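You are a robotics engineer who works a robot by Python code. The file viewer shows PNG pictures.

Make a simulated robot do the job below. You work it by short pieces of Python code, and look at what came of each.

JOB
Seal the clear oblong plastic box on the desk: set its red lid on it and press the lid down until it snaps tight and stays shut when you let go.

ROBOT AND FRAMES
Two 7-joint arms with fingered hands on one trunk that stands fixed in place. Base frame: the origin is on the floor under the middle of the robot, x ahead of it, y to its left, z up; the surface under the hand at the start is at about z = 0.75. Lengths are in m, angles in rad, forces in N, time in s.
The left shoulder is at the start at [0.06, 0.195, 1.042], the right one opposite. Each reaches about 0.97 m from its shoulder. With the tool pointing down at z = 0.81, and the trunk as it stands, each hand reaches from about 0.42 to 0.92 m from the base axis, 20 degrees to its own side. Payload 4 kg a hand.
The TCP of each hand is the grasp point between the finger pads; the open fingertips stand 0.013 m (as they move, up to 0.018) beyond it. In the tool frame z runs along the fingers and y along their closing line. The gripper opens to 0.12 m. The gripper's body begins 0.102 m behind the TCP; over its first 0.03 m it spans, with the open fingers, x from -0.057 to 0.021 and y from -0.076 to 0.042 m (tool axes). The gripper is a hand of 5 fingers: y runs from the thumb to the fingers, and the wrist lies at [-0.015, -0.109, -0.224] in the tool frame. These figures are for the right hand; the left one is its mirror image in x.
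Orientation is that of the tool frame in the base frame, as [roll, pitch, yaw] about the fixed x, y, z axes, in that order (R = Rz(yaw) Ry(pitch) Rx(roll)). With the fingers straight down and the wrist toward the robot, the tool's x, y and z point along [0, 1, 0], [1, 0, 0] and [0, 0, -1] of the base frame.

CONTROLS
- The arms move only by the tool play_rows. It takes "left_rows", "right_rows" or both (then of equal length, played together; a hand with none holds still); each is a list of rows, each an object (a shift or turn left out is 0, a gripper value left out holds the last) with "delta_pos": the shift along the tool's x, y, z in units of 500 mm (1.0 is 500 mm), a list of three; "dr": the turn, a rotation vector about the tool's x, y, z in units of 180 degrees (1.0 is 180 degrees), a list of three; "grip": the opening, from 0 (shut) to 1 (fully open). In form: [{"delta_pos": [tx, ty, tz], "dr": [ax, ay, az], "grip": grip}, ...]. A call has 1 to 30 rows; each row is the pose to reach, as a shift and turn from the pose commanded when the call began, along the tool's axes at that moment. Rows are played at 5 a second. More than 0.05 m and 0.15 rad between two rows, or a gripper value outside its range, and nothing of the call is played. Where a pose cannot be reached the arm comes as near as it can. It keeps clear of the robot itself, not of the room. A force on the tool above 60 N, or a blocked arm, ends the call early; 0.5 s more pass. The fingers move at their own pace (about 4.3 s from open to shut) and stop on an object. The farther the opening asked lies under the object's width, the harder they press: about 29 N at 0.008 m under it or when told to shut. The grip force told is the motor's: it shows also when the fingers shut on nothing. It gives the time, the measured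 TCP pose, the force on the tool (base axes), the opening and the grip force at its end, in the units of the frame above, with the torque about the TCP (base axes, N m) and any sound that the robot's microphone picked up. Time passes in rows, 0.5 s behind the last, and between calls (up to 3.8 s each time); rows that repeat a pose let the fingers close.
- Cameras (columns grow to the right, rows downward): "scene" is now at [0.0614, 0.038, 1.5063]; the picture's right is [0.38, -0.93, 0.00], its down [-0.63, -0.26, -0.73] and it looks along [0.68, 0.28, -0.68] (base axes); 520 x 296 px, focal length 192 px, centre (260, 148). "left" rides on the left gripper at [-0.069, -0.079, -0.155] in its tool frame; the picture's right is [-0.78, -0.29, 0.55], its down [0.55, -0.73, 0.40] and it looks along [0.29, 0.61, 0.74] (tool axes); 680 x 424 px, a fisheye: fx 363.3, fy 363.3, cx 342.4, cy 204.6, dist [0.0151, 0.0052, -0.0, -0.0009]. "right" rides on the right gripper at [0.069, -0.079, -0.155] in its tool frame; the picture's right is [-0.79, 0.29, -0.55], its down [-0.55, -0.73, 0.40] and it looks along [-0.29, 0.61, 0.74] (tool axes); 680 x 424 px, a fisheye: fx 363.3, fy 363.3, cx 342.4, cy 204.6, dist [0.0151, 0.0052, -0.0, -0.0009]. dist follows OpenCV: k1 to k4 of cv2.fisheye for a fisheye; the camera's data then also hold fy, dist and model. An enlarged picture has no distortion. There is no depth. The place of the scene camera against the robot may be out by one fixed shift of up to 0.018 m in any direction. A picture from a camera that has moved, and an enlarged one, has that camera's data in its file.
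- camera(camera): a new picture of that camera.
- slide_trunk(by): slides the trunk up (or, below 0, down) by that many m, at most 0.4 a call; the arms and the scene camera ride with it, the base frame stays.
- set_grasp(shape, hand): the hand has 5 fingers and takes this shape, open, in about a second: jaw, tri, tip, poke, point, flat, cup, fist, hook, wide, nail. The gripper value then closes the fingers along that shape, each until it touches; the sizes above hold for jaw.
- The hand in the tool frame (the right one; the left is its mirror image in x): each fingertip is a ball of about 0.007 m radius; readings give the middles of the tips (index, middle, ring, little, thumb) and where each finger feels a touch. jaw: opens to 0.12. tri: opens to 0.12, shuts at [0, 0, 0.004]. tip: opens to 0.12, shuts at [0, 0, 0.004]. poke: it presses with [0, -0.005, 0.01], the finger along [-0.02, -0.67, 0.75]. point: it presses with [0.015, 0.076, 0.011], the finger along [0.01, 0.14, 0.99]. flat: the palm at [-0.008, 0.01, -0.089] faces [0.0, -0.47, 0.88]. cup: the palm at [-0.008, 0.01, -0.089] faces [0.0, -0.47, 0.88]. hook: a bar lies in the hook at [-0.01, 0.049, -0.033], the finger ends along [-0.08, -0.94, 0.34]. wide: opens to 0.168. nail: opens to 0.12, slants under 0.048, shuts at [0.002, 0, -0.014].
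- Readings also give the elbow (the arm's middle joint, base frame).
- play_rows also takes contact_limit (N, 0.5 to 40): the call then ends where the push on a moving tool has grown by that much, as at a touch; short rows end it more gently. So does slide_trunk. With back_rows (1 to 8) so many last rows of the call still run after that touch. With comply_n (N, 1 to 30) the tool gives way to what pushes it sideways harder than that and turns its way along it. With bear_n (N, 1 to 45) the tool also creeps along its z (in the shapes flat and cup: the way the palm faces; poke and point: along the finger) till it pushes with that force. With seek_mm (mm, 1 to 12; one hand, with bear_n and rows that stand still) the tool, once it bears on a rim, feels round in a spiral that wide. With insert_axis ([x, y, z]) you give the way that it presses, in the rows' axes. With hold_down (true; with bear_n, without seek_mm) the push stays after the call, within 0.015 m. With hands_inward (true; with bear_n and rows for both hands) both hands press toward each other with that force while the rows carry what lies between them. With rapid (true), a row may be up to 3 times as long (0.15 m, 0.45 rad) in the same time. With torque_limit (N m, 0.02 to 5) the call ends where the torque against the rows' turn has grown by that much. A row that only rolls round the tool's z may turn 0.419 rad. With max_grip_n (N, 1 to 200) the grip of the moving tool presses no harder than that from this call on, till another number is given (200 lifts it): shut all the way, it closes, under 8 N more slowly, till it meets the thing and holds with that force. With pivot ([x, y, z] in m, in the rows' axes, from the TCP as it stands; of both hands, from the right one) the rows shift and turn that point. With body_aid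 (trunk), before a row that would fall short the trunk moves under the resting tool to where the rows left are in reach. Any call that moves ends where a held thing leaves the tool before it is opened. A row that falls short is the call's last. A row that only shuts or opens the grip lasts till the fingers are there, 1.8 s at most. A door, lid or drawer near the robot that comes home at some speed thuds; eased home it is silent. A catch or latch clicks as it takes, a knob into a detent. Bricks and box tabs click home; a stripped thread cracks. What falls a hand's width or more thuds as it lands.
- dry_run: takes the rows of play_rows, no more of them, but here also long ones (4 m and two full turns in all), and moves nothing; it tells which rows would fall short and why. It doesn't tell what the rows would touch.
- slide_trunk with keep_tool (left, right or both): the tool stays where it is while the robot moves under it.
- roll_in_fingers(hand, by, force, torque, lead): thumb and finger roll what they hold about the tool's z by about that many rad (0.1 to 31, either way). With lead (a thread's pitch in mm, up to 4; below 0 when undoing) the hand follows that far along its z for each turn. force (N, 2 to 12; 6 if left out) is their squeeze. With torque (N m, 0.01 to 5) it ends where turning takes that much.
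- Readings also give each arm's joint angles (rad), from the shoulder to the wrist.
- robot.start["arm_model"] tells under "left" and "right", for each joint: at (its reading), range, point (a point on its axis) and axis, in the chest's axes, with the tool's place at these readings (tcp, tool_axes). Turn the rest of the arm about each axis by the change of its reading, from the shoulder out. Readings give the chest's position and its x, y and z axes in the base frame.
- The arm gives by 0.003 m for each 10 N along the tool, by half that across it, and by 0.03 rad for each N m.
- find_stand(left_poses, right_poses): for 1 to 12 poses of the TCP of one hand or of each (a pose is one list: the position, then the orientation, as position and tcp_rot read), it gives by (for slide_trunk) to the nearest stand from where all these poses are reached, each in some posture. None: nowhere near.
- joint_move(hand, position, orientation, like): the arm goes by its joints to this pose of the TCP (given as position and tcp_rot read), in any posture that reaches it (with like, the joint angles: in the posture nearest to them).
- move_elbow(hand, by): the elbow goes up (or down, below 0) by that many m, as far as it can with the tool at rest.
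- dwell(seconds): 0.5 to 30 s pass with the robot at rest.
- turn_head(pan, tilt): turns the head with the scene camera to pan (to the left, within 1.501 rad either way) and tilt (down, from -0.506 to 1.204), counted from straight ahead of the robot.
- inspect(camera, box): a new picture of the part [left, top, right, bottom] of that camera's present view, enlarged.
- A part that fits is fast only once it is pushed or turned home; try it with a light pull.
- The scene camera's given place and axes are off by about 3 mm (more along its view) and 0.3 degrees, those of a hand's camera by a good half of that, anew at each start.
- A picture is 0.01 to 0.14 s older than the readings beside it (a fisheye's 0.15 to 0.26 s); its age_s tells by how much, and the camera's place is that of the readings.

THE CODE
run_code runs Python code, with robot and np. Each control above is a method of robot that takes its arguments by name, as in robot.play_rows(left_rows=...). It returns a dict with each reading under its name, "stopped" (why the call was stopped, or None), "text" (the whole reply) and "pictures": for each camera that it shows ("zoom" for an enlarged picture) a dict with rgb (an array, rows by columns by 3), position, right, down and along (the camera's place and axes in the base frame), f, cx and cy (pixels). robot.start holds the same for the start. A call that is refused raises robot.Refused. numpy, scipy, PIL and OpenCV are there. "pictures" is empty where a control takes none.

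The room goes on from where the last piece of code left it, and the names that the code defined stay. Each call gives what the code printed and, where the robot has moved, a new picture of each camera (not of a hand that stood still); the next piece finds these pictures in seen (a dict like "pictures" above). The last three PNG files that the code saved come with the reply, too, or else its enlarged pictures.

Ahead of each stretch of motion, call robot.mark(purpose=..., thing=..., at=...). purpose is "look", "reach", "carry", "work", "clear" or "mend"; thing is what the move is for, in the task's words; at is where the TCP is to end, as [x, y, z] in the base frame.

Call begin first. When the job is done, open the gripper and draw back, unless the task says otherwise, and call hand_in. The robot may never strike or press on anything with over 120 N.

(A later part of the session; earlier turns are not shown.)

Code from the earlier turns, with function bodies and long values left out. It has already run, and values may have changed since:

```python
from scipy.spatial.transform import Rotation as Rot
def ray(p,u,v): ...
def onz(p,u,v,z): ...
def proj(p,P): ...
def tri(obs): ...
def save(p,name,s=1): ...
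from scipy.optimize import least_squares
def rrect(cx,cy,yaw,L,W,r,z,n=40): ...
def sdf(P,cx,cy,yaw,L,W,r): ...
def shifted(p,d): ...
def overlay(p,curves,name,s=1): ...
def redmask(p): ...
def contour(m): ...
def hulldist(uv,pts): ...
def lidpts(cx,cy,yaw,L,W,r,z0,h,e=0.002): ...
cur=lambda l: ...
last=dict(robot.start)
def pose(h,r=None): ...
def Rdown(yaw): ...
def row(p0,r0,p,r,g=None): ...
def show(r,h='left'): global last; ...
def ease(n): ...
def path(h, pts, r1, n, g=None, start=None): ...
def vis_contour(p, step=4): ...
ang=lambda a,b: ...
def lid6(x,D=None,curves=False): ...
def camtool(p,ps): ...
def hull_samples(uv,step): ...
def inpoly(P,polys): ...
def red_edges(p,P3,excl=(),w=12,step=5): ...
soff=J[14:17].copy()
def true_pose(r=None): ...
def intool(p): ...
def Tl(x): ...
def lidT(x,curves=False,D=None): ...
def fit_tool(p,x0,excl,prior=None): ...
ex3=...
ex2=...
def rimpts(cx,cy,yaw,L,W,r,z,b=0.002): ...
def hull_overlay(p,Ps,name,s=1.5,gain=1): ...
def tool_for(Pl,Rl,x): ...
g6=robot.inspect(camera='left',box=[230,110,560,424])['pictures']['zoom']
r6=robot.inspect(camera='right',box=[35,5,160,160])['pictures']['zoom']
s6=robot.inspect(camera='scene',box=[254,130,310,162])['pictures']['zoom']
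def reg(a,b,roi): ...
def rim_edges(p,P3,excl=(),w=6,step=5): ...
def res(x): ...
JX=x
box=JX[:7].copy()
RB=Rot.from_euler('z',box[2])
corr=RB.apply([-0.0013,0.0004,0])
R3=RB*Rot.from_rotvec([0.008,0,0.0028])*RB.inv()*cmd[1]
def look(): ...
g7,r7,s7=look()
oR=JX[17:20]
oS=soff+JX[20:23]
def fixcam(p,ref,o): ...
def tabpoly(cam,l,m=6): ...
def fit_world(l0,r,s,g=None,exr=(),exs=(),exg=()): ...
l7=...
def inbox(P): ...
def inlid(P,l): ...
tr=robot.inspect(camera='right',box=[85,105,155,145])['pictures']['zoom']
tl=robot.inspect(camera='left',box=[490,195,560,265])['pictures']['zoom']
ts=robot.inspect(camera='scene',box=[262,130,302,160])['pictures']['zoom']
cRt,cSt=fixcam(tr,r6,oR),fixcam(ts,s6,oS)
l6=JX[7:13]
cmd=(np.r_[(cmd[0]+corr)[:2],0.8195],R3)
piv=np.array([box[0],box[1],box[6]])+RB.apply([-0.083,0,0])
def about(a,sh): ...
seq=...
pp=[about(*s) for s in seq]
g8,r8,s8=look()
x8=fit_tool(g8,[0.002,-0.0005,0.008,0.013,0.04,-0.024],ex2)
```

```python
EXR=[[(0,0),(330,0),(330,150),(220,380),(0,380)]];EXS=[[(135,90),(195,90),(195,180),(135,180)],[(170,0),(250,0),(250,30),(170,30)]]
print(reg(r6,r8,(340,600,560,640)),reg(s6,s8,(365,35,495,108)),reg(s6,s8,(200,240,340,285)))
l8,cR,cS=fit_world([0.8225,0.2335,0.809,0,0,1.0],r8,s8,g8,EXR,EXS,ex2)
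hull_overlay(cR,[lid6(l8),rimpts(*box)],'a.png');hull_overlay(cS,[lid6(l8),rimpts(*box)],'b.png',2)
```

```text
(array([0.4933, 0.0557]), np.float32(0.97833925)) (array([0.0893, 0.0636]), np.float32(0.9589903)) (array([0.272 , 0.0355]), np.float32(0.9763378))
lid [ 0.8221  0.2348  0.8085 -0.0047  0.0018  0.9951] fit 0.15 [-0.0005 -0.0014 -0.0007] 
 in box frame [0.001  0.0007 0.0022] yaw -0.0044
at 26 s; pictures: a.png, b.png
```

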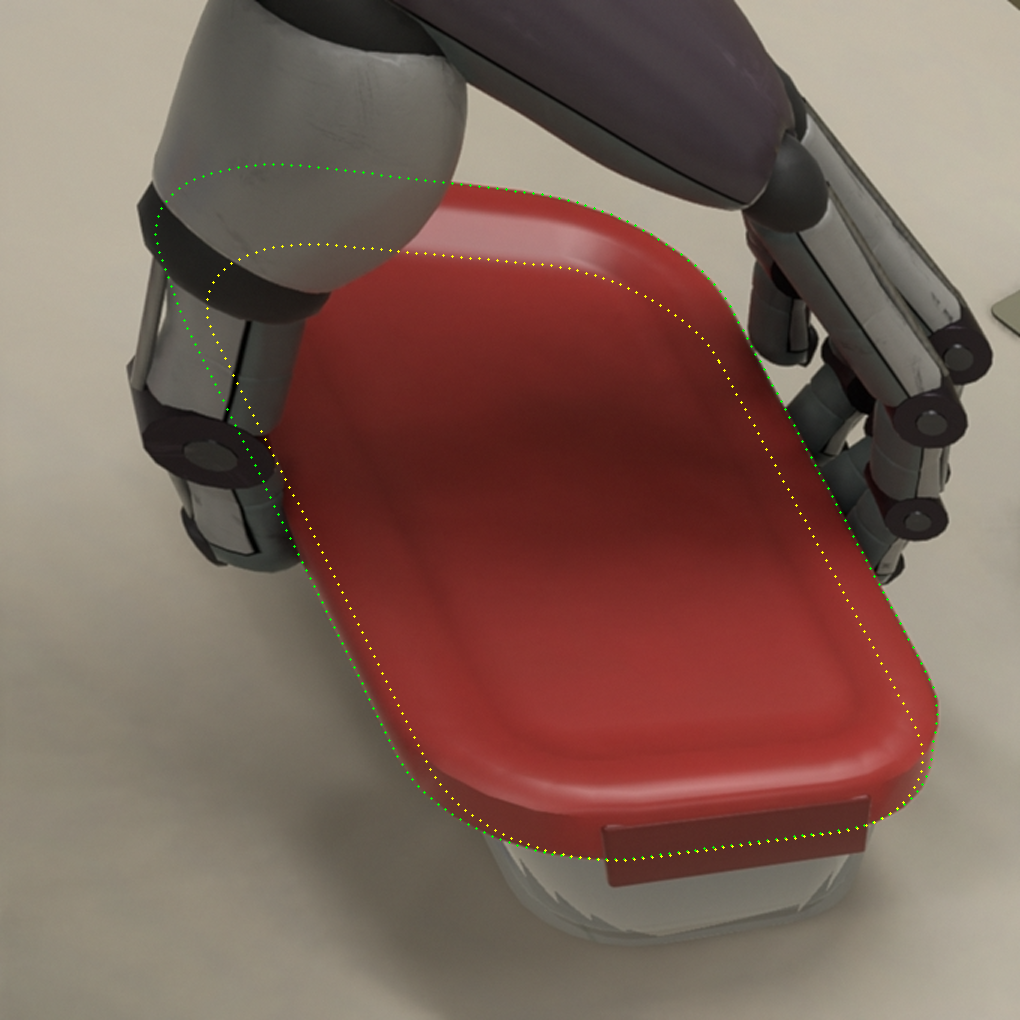

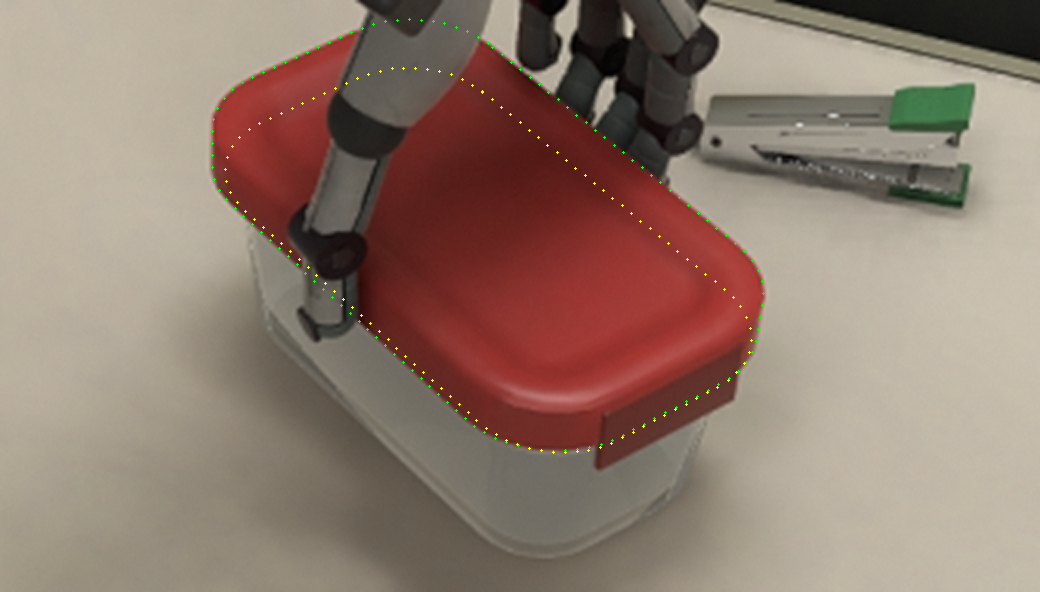

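```python
cmd=(np.r_[pp[6][0][:2],0.816],pp[6][1])
sh=RB.apply([-0.0007,-0.0010,0]);R4=Rot.from_euler('z',0.004)*RB*Rot.from_rotvec([0.003,0,0])*RB.inv()*cmd[1]
pp=[(cmd[0]+sh*0.5+[0,0,0.0007],R4),(cmd[0]+sh+[0,0,0.0005],R4)]+[(cmd[0]+sh-[0,0,d],R4) for d in np.arange(0.0005,0.0165,0.0015)]
robot.mark(purpose='carry',thing='red lid',at=pp[-2][0].tolist())
show(robot.play_rows(left_rows=[row(*cmd,*p) for p in pp],contact_limit=5))
g9,r9,s9=look();x9=fit_tool(g9,x8[0],ex2);print(x9)
print(reg(r6,r9,(340,600,560,640)),reg(s6,s9,(365,35,495,108)),reg(s6,s9,(200,240,340,285)))
l9,cR,cS=fit_world([0.8221,0.2336,last['left_position'][2]-0.0078,0,0,1.0],r9,s9,g9,EXR,EXS,ex2)
```

```text
stopped: stopped in row 12 (left hand): the force on the tool changed by as much as was asked; the commanded pose now lies on the row's line, as far along as the tool got
time_s: 29.1
left_position: [0.8245, 0.2321, 0.8082]
left_tcp_rot: [3.133, 0.046, 0.971]
left_contact_force: [-0.5, 0.4, 1.1]
left_moment: [-0.01, -0.01, 0.0]
left_finger_gap: 0.0918
left_gripper_force: 12.3
left_shape: jaw
left_fingertips: [[-0.0059, 0.0532, 0.006], [0.0121, 0.0536, 0.0044], [0.0283, 0.0526, -0.0004], [0.0422, 0.052, -0.0147], [-0.0001, -0.0545, 0.004]]
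left_touch: [[-0.0062, 0.0472, 0.0047], [0.0106, 0.0477, 0.0033], [0.027, 0.047, -0.0003], [0.0419, 0.0467, -0.0115], [0.0006, -0.0502, -0.0004]]
left_joint angles: [0.166, 1.173, 0.265, 0.702, -0.147, 0.784, -0.724]
left_elbow: [0.3924, 0.2729, 1.1231]
left joints allow a turn about the tool's z of: [0.175, -1.745]
trunk travel left (down, up): [-0.464, 0.126]
chest position: [0.0022, 0.0012, 1.0411]
stopped in row 12 (left hand): the force on the tool changed by as much as was asked; the commanded pose now lies on the row's line, as far along as the tool got
(array([ 0.0022, -0.0009,  0.0074,  0.0109,  0.0477, -0.0246]), np.float64(0.2814665735815763))
(array([3.0302, 0.2713]), np.float32(0.7049898)) (array([0.0493, 0.0701]), np.float32(0.9552028)) (array([1.7079, 0.2249]), np.float32(0.7594604))
lid [ 0.8235  0.2333  0.8002 -0.0021  0.0005  0.9943] fit 0.18 [ 0.0001 -0.0018  0.    ] 
 in box frame [ 0.0006 -0.0013 -0.0061] yaw -0.0052
at 29 s; pictures: scene, left, a.png, b.png, c.png
```

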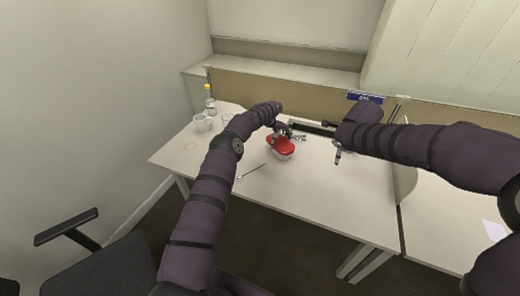

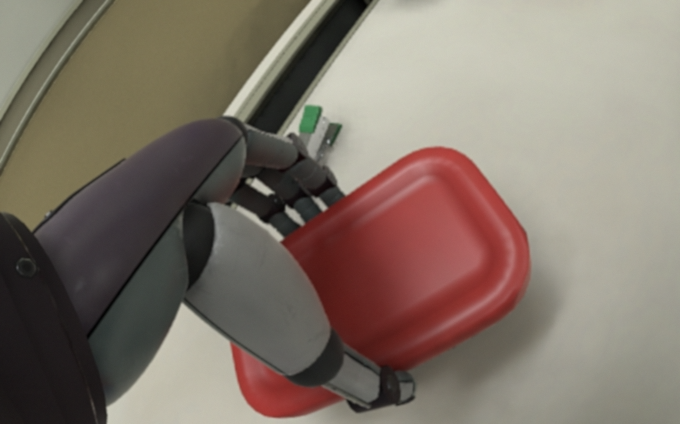

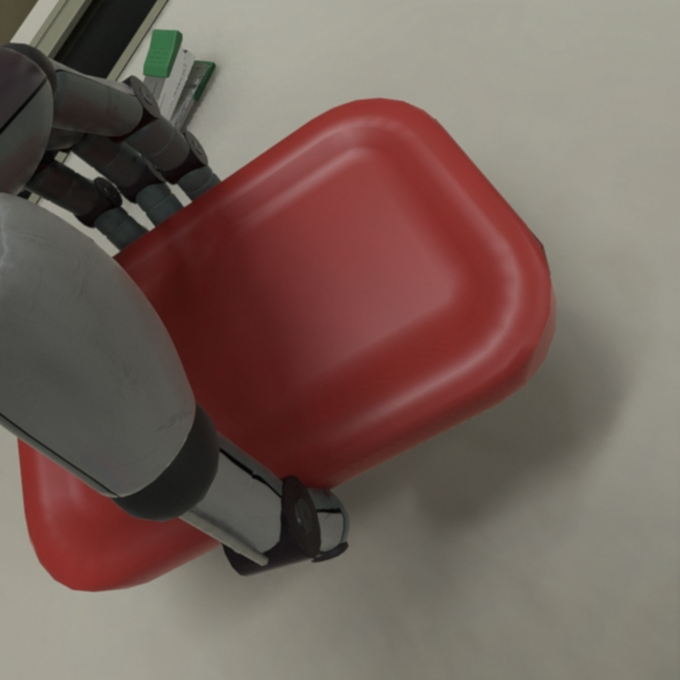

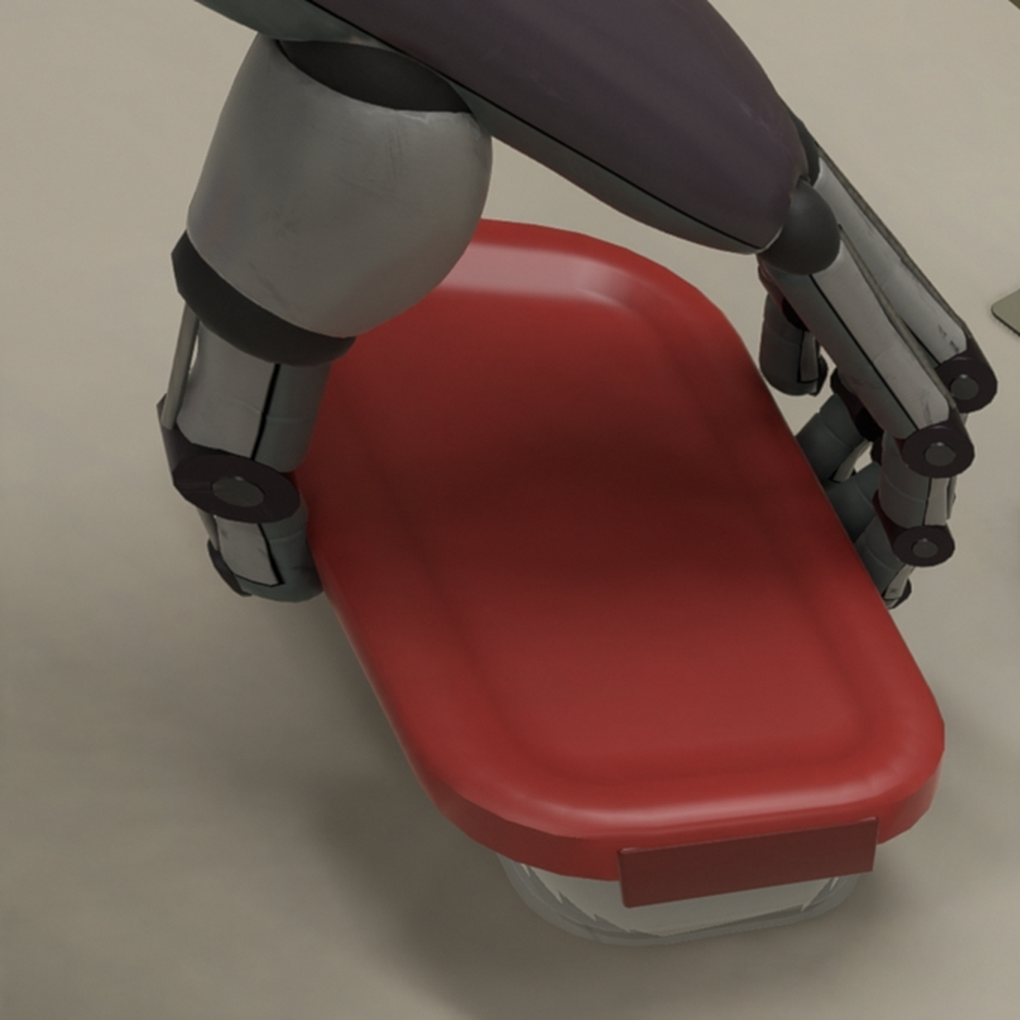

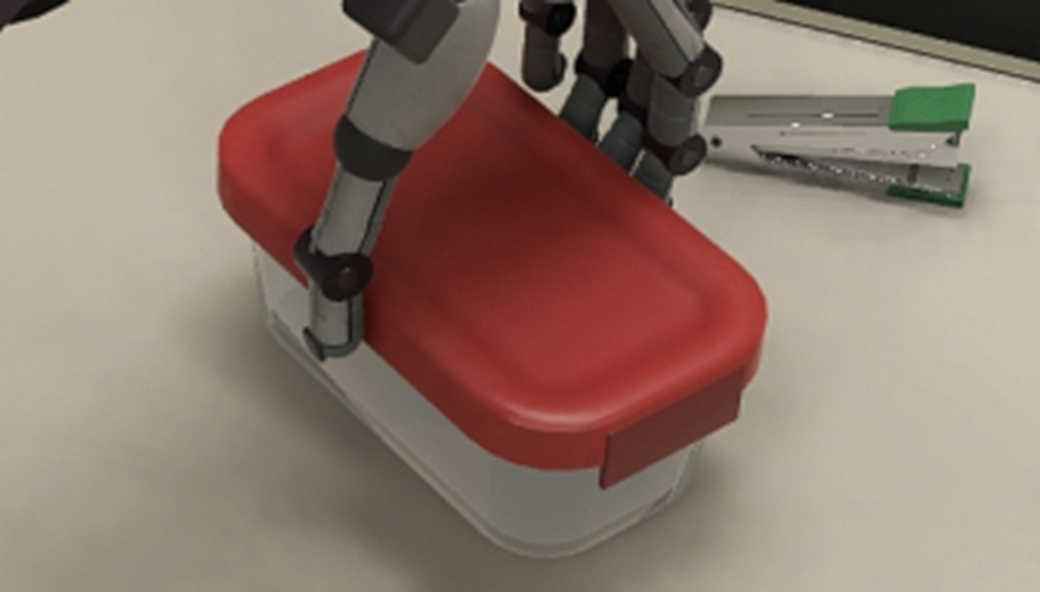

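```python
cmd=(np.r_[pp[-1][0][:2],0.8078],R4)
lc=l9[:3].copy()
R5=Rdown(0.971-np.pi/2);P5=np.r_[cmd[0][:2],0.836]
robot.mark(purpose='reach',thing='red lid',at=P5.tolist())
rows=[{'grip':0.9}]+path('left',[P5],R5,5,g=0.9,start=cmd)
rows+=[dict(rows[-1],grip=0.0)]*3
show(robot.play_rows(left_rows=rows));cmd=(P5,R5)
g10,r10,s10=look()
```

```text
stopped: None
time_s: 37.4
left_position: [0.8245, 0.2312, 0.8352]
left_tcp_rot: [-3.139, -0.002, 0.968]
left_contact_force: [0.1, 0.0, 0.6]
left_mean force: [-0.19, -0.02, 0.17]
left_moment: [0.0, -0.01, 0.01]
left_finger_gap: 0.0
left_gripper_force: 3.1
left_shape: jaw
left_fingertips: [[-0.0053, 0.0046, 0.0047], [0.0114, 0.0018, 0.004], [0.0278, 0.004, -0.0003], [0.0424, 0.0068, -0.0148], [-0.0004, -0.0062, 0.003]]
left_joint angles: [0.129, 1.103, 0.218, 0.777, -0.161, 0.756, -0.691]
left_elbow: [0.388, 0.2685, 1.1458]
left joints allow a turn about the tool's z of: [0.175, -1.745]
trunk travel left (down, up): [-0.464, 0.126]
chest position: [0.0024, 0.0012, 1.0412]
heard: snap
at 37 s; pictures: scene, left, a.png, b.png, c.png
```

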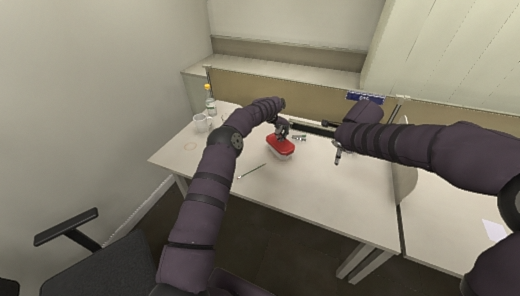

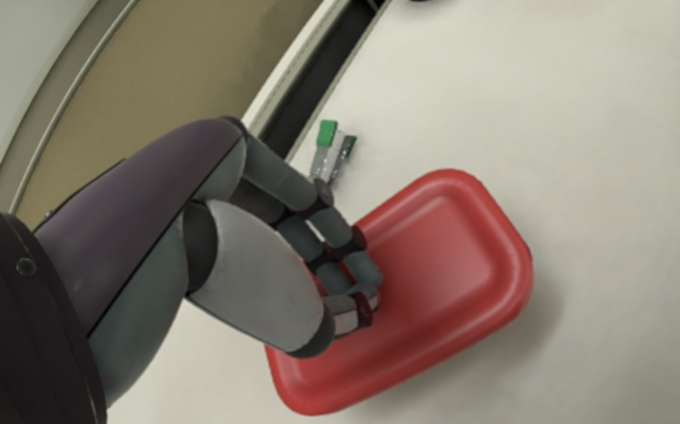

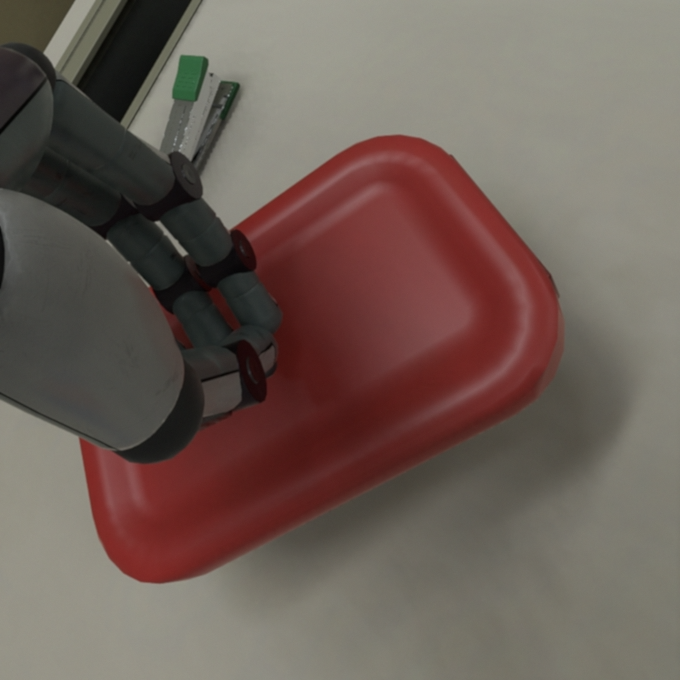

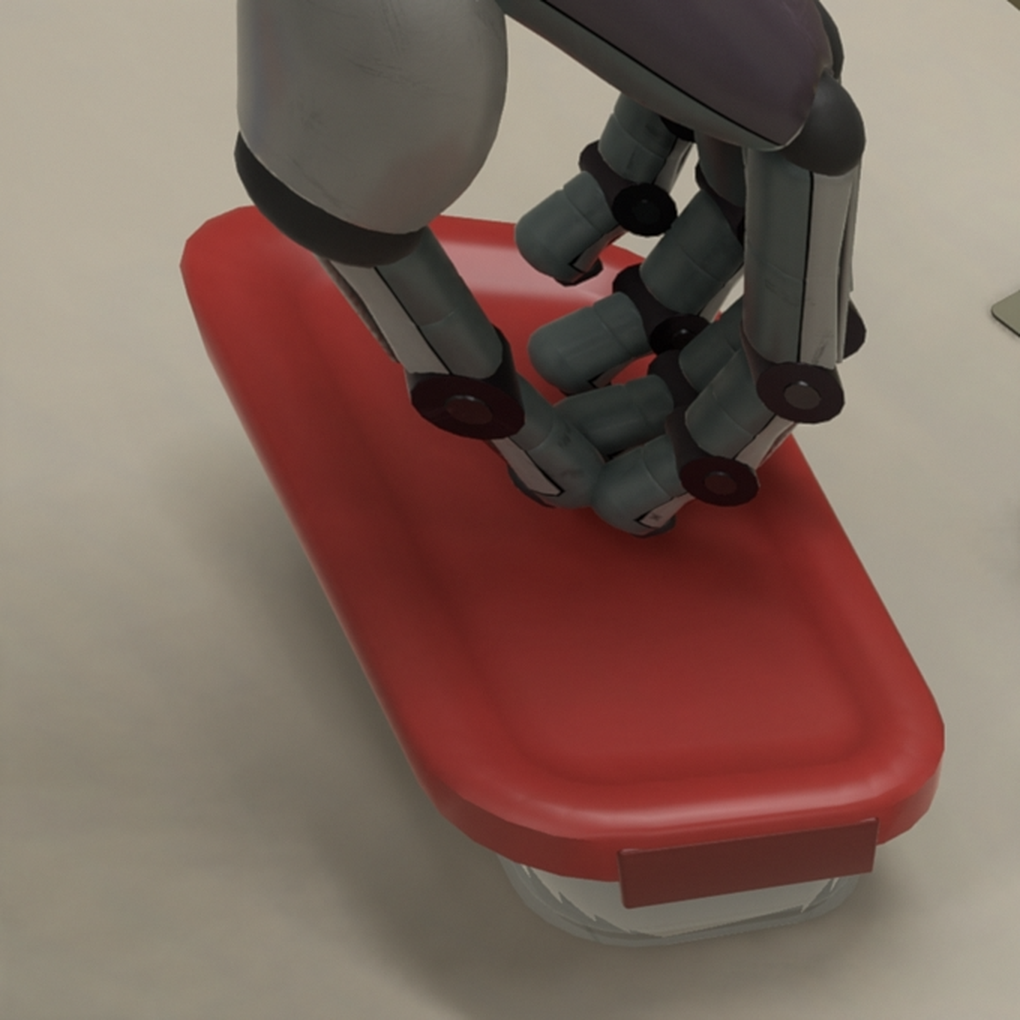

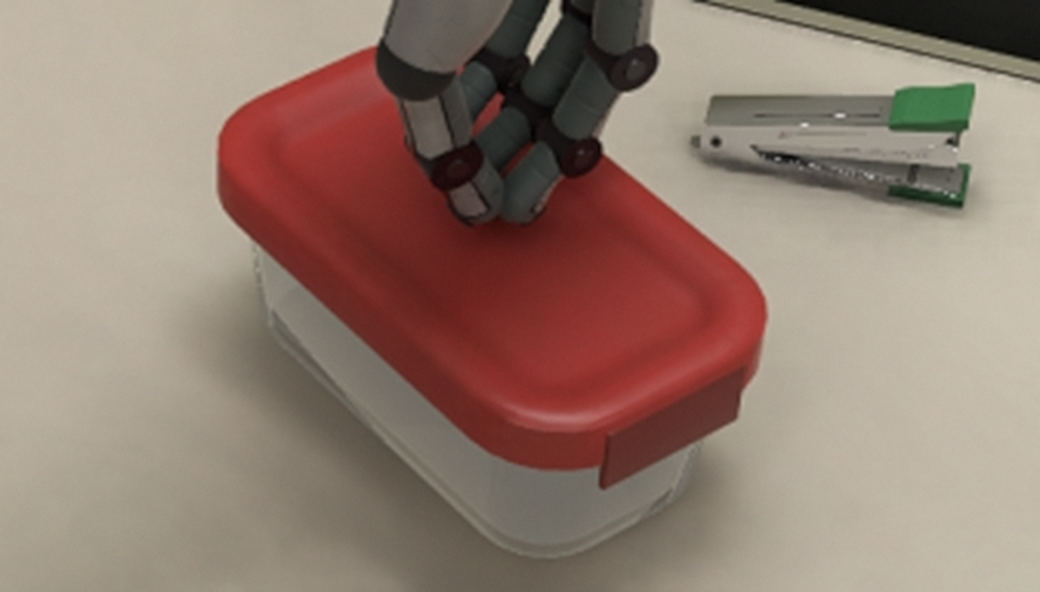

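```python
EXR=[[(150,0),(600,0),(600,330),(330,360),(150,170)]];EXS=[[(175,0),(335,0),(335,110),(175,110)]];EXG=[[(0,150),(270,150),(270,300),(160,470),(0,470)],[(450,130),(590,280),(550,310),(425,165)]]
l10,_,_=fit_world(l9,r10,s10,g10,EXR,EXS,EXG)
robot.mark(purpose='work',thing='red lid',at=[cmd[0][0],cmd[0][1],0.82])
show(robot.play_rows(left_rows=[{'delta_pos':[0,0,0.003/0.5]}]+[{'delta_pos':[0,0,0.005/0.5]}]*13,bear_n=35))
g11,r11,s11=look()
l11,_,_=fit_world(l10,r11,s11,g11,EXR,EXS,EXG)
```

```text
lid [ 0.8234  0.2334  0.8002 -0.0017 -0.0015  0.996 ] fit 0.15 [-0.0008 -0.0012 -0.001 ] 
 in box frame [ 0.0005 -0.0011 -0.0061] yaw -0.0035
stopped: None
time_s: 40.4
left_position: [0.8253, 0.231, 0.8264]
left_tcp_rot: [3.138, -0.007, 0.972]
left_contact_force: [-7.7, -0.1, 33.8]
left_mean force: [-7.61, 0.79, 31.45]
left_moment: [0.01, 0.36, -0.02]
left_finger_gap: 0.0
left_gripper_force: 12.1
left_shape: jaw
left_fingertips: [[-0.005, 0.0016, 0.0038], [0.0111, 0.001, 0.0032], [0.0278, 0.004, -0.0003], [0.0424, 0.0068, -0.0148], [-0.0002, -0.0063, 0.0029]]
left_touch: [[-0.0066, 0.0, 0.0081], -, -, -, [-0.0026, -0.0073, 0.0098]]
left_joint angles: [0.136, 1.133, 0.225, 0.75, -0.164, 0.747, -0.698]
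left_elbow: [0.3937, 0.2693, 1.1379]
left joints allow a turn about the tool's z of: [0.175, -1.745]
trunk travel left (down, up): [-0.464, 0.126]
chest position: [-0.0009, -0.001, 1.0416]
lid [0.825  0.2335 0.7986 0.0048 0.0037 0.9958] fit 0.2 [-0.0002 -0.0002 -0.0022] 
 in box frame [ 0.0015 -0.0025 -0.0077] yaw -0.0037
at 40 s; pictures: scene, left, a.png, b.png, c.png
```

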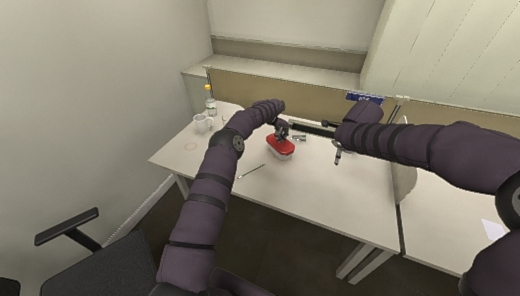

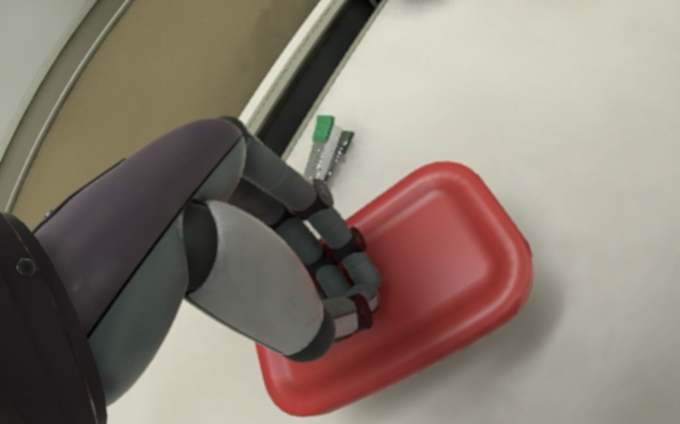

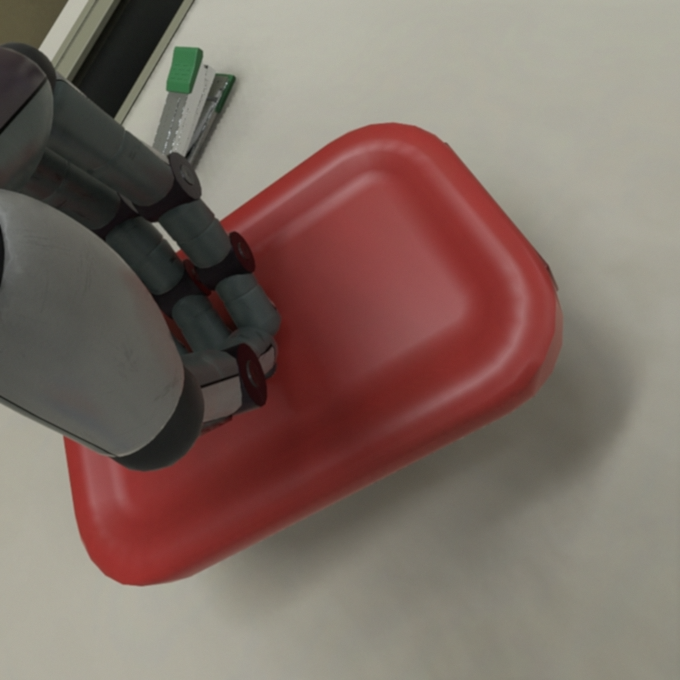

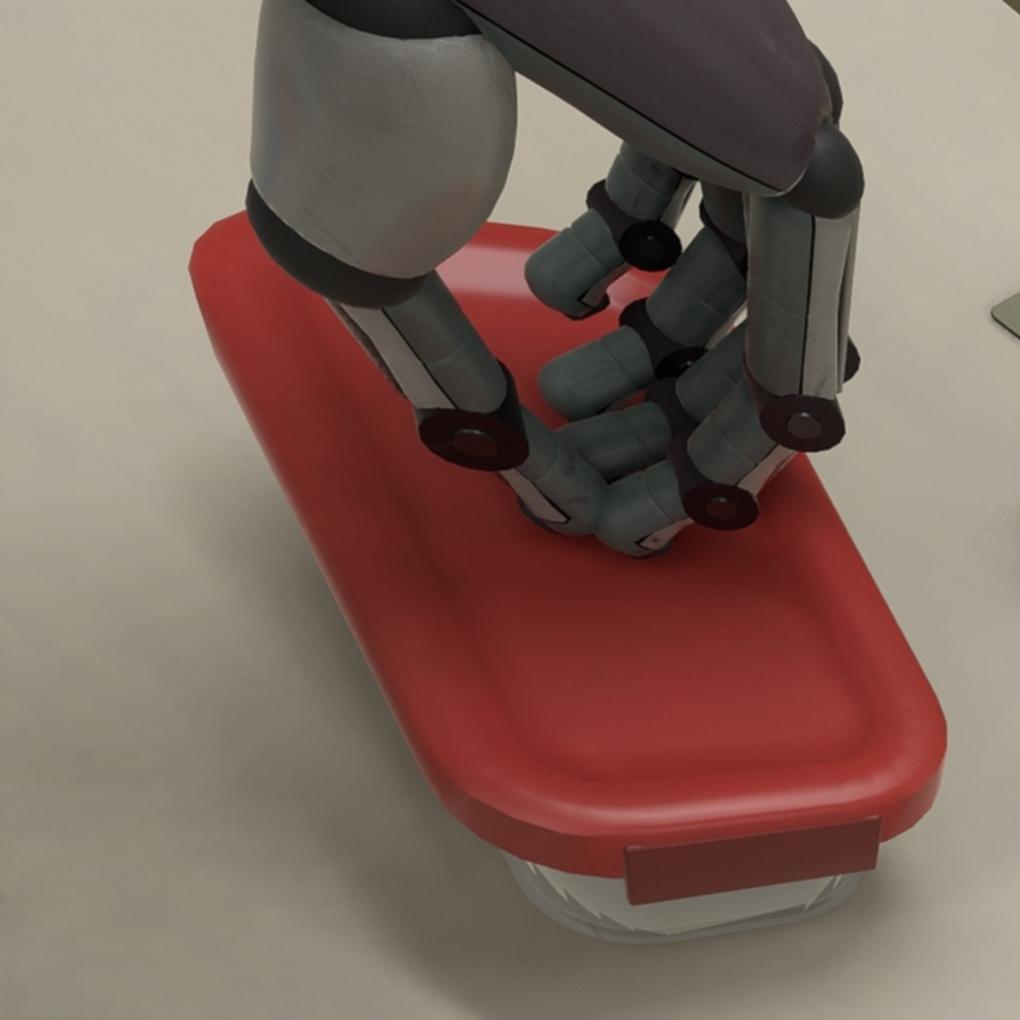

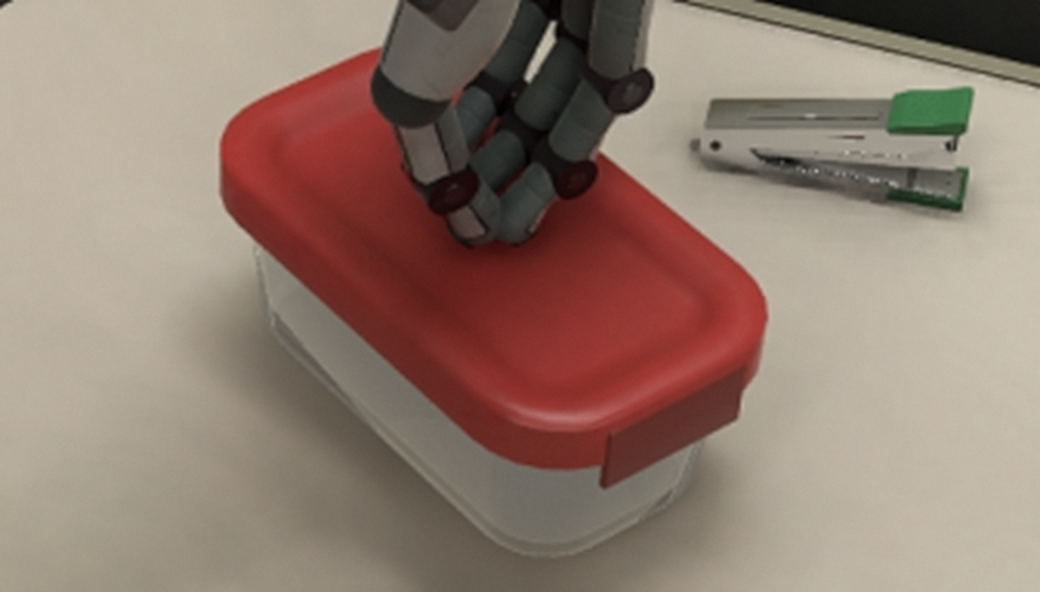

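```python
print('right: box',reg(r10,r11,(350,610,560,635)),'tab',reg(r10,r11,(400,540,600,600)))
print('scene: box',reg(s10,s11,(200,250,340,285)),'tab',reg(s10,s11,(290,180,385,235)),'stapler',reg(s10,s11,(365,35,495,108)))
print('9->10 right: box',reg(r9,r10,(350,610,560,635)),'tab',reg(r9,r10,(400,540,600,600)),'far',reg(s9,s10,(100,25,160,110)))
print(last['text'])
t11=robot.inspect(camera='right',box=[70,110,150,160])['pictures']['zoom'];hull_overlay(t11,[],'a.png',gain=2)
t12=robot.inspect(camera='scene',box=[262,138,302,163])['pictures']['zoom'];hull_overlay(t12,[],'b.png',2.5,gain=1.5)
```

```text
right: box (array([ 3.1473, -1.6141]), np.float32(0.96335256)) tab (array([ 2.7941, -1.9282]), np.float32(0.98251396))
scene: box (array([ 0.754 , -0.2111]), np.float32(0.9759317)) tab (array([0.289, 0.115]), np.float32(0.9911562)) stapler (array([-0.4804,  1.775 ]), np.float32(0.9488584))
9->10 right: box (array([0.1219, 0.4905]), np.float32(0.9536643)) tab (array([-0.3779,  0.5206]), np.float32(0.9729753)) far (array([-0.1646, -0.1118]), np.float32(0.9915607))
time_s: 40.4
left_position: [0.8253, 0.231, 0.8264]
left_tcp_rot: [3.138, -0.007, 0.972]
left_contact_force: [-7.7, -0.1, 33.8]
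left_mean force: [-7.61, 0.79, 31.45]
left_moment: [0.01, 0.36, -0.02]
left_finger_gap: 0.0
left_gripper_force: 12.1
left_shape: jaw
left_fingertips: [[-0.005, 0.0016, 0.0038], [0.0111, 0.001, 0.0032], [0.0278, 0.004, -0.0003], [0.0424, 0.0068, -0.0148], [-0.0002, -0.0063, 0.0029]]
left_touch: [[-0.0066, 0.0, 0.0081], -, -, -, [-0.0026, -0.0073, 0.0098]]
left_joint angles: [0.136, 1.133, 0.225, 0.75, -0.164, 0.747, -0.698]
left_elbow: [0.3937, 0.2693, 1.1379]
right_position: [0.6745, -0.041, 0.9835]
right_tcp_rot: [-3.141, 0.001, 1.571]
right_contact_force: [0.8, -0.2, -0.1]
right_mean force: [-0.2, 0.15, -0.16]
right_moment: [0.01, 0.01, -0.01]
right_finger_gap: 0.1199
right_gripper_force: 0.1
right_shape: jaw
right_fingertips: [[0.0058, 0.0677, 0.005], [-0.0108, 0.0669, 0.0053], [-0.0282, 0.0679, -0.0004], [-0.043, 0.069, -0.0185], [0.0, -0.0673, 0.0017]]
right_joint angles: [-0.483, 0.557, -0.091, 1.772, -1.052, 0.55, 1.154]
right_elbow: [0.2553, -0.1966, 1.3369]
left joints allow a turn about the tool's z of: [0.175, -1.745]
trunk travel left (down, up): [-0.464, 0.126]
chest position: [-0.0009, -0.001, 1.0416]
chest axes: [[1.0, 0.0, 0.0005], [0.0, 1.0, 0.0002], [-0.0005, -0.0002, 1.0]]
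head pan, tilt: [0.389, 0.749]
at 40 s; pictures: a.png, b.png
```

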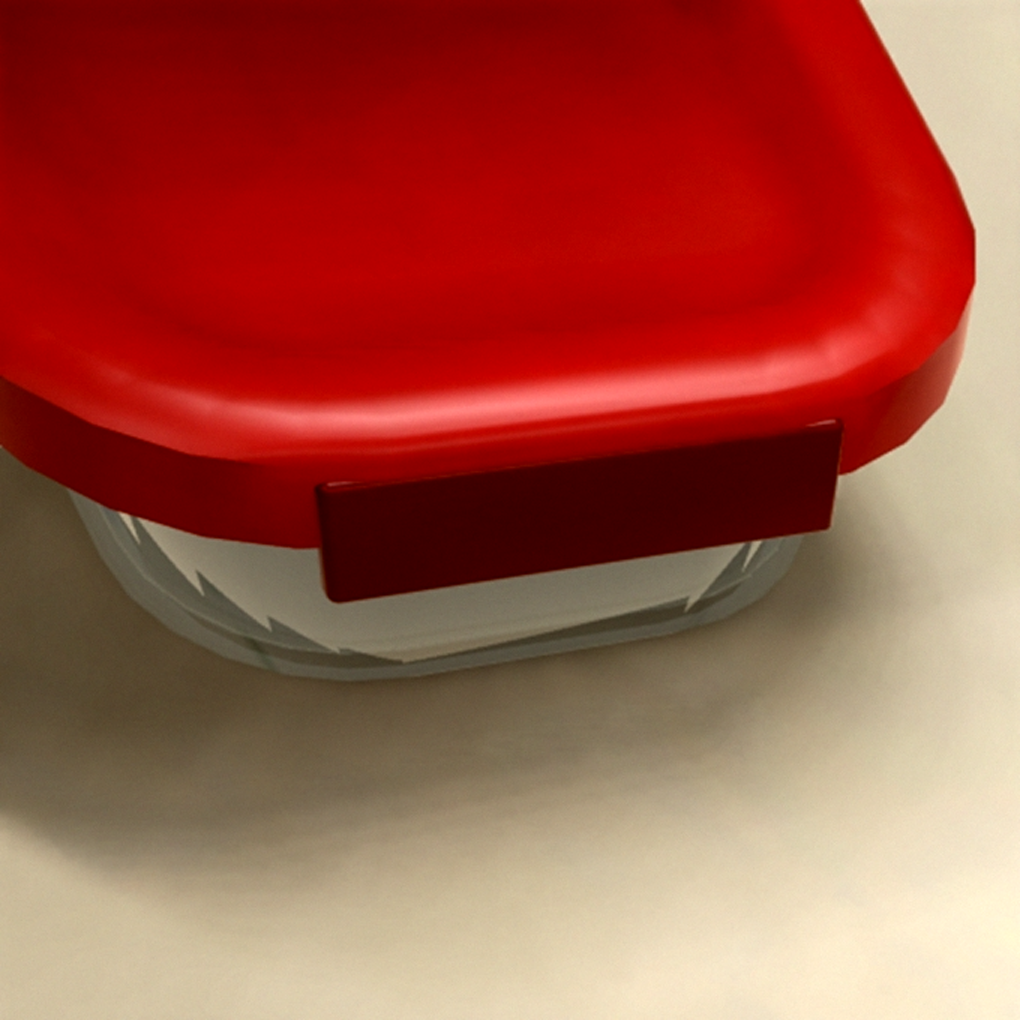

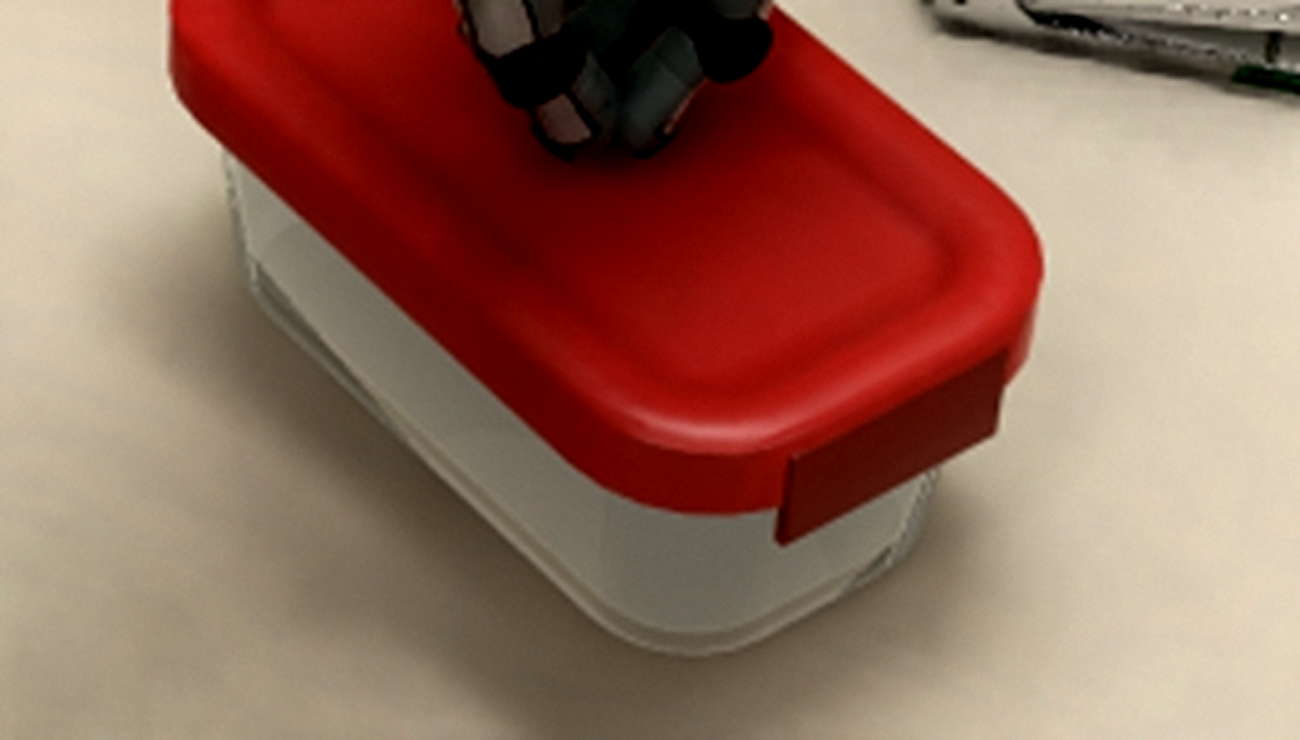

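```python
robot.mark(purpose='work',thing='red lid',at=[0.825,0.231,0.825])
back=(cmd[1].inv().apply([-0.001,0,0])/0.5).tolist()
show(robot.play_rows(left_rows=[{'delta_pos':back}]*7,bear_n=45))
g12,r12,s12=look()
print('right: box',reg(r10,r12,(350,610,560,635)),'tab',reg(r10,r12,(400,540,600,600)))
print('scene: box',reg(s10,s12,(200,250,340,285)),'tab',reg(s10,s12,(290,180,385,235)))
```

```text
stopped: None
time_s: 42.0
left_position: [0.8254, 0.2312, 0.8261]
left_tcp_rot: [3.129, -0.008, 0.976]
left_contact_force: [-7.1, 0.5, 44.0]
left_mean force: [-7.23, 0.4, 43.25]
left_moment: [-0.02, 0.41, 0.01]
left_finger_gap: 0.0
left_gripper_force: 12.1
left_shape: jaw
left_fingertips: [[-0.005, 0.0016, 0.0038], [0.0111, 0.001, 0.0032], [0.0278, 0.004, -0.0003], [0.0424, 0.0068, -0.0148], [-0.0002, -0.0063, 0.0029]]
left_touch: [[-0.0074, -0.0003, 0.0091], -, -, -, [-0.003, -0.0065, 0.011]]
left_joint angles: [0.138, 1.131, 0.227, 0.756, -0.162, 0.737, -0.7]
left_elbow: [0.3905, 0.2712, 1.1364]
left joints allow a turn about the tool's z of: [0.175, -1.745]
trunk travel left (down, up): [-0.464, 0.126]
chest position: [-0.0018, -0.0003, 1.0421]
right: box (array([ 5.2353, -2.8018]), np.float32(0.97359794)) tab (array([ 4.4698, -2.995 ]), np.float32(0.96687067))
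scene: box (array([ 0.8118, -0.681 ]), np.float32(0.9636802)) tab (array([ 0.1009, -0.2367]), np.float32(0.98539305))
at 42 s; pictures: scene, a.png, b.png, c.png
```

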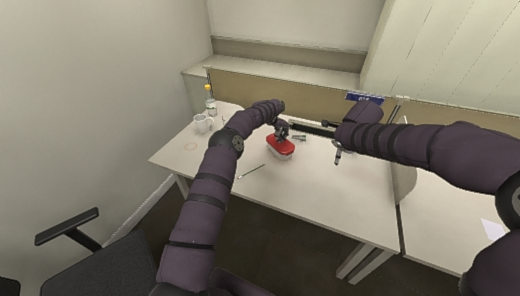

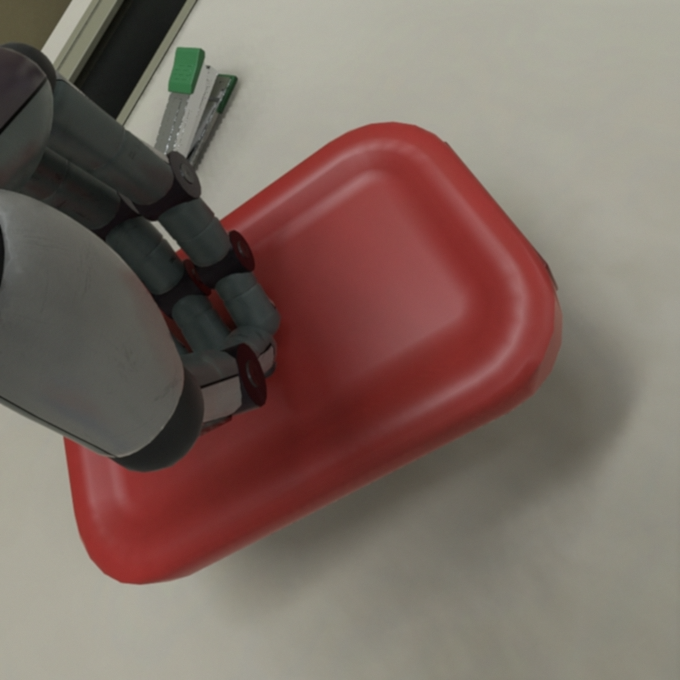

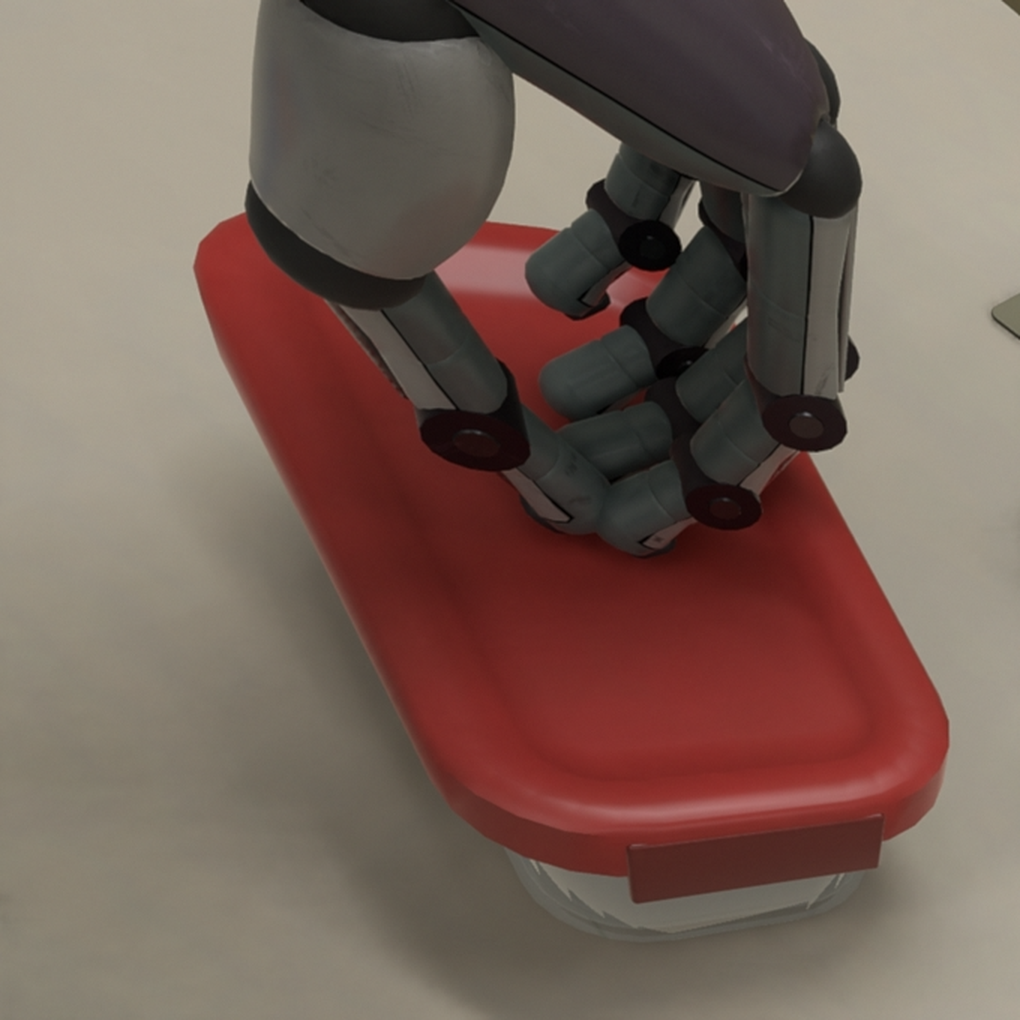

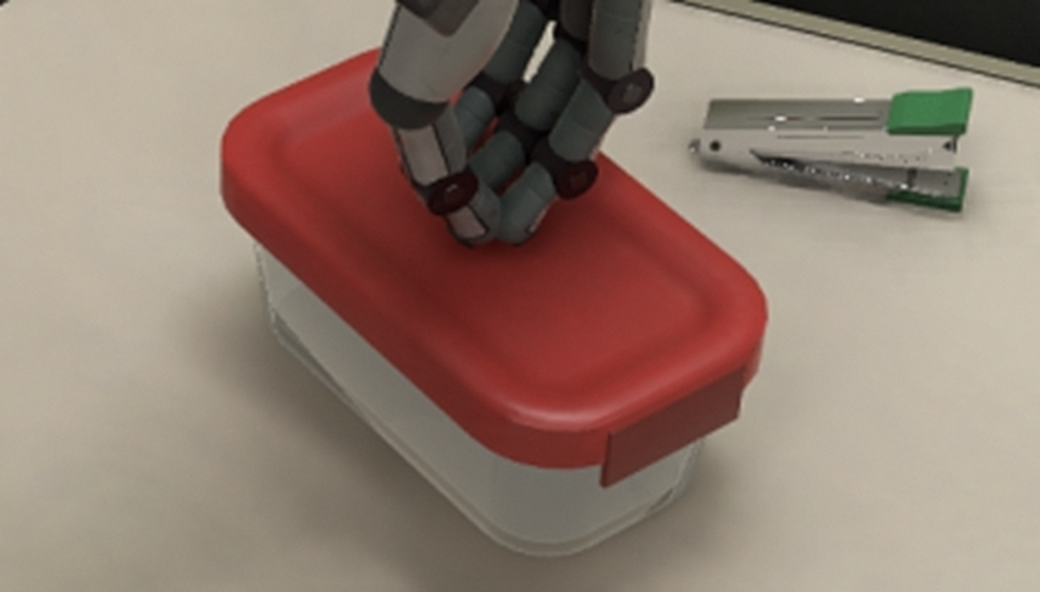

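```python
robot.mark(purpose='reach',thing='red lid',at=[0.824,0.232,0.836])
rows=[{'delta_pos':[0,0,-0.024*s/0.5]} for s in ease(5)]
rows+=[dict(rows[-1],grip=0.93)]*3
show(robot.play_rows(left_rows=rows))
g13,r13,s13=look()
x13=fit_tool(g13,[0.002,0,0.035,0,0,-0.024],ex3);print(x13)
print('right: box',reg(r10,r13,(350,610,560,635)),'tab',reg(r10,r13,(400,540,600,600)))
print('scene: box',reg(s10,s13,(200,250,340,285)),'tab',reg(s10,s13,(290,180,385,235)))
```

```text
stopped: None
time_s: 45.1
left_position: [0.822, 0.2312, 0.8242]
left_tcp_rot: [-3.135, -0.002, 0.967]
left_contact_force: [-2.0, 0.1, 4.0]
left_mean force: [-0.7, 0.62, 2.55]
left_moment: [0.12, 0.2, 0.0]
left_finger_gap: 0.1103
left_gripper_force: 0.0
left_shape: jaw
left_fingertips: [[-0.0052, 0.0625, 0.0051], [0.0105, 0.0635, 0.0053], [0.0279, 0.064, -0.0005], [0.0428, 0.0656, -0.0156], [0.0009, -0.0645, 0.0031]]
left_touch: [-, -, -, -, [0.0, -0.0642, 0.0089]]
left_joint angles: [0.133, 1.117, 0.215, 0.784, -0.162, 0.74, -0.693]
left_elbow: [0.3893, 0.2678, 1.1427]
left joints allow a turn about the tool's z of: [0.175, -1.745]
trunk travel left (down, up): [-0.464, 0.126]
chest position: [0.0027, 0.0013, 1.0414]
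(array([-0.0011,  0.0008,  0.0402,  0.1133,  0.0905, -0.0494]), np.float64(1.2352217613562788))
Traceback (most recent call last):
  File "code34", line 8, in <module>
    print('right: box',reg(r10,r13,(350,610,560,635)),'tab',reg(r10,r13,(400,540,600,600)))
                       ~~~^^^^^^^^^^^^^^^^^^^^^^^^^^^
  File "code22", line 7, in reg
    return np.array([i-8+par(*m[j,i-1:i+2]),j-8+par(*m[j-1:j+2,i])]),m.max()
                         ~~~^^^^^^^^^^^^^^^
TypeError: reg.<locals>.<lambda>() missing 3 required positional arguments: 'u', 'v', and 'w'
at 45 s; pictures: scene, left, a.png, b.png, c.png
```

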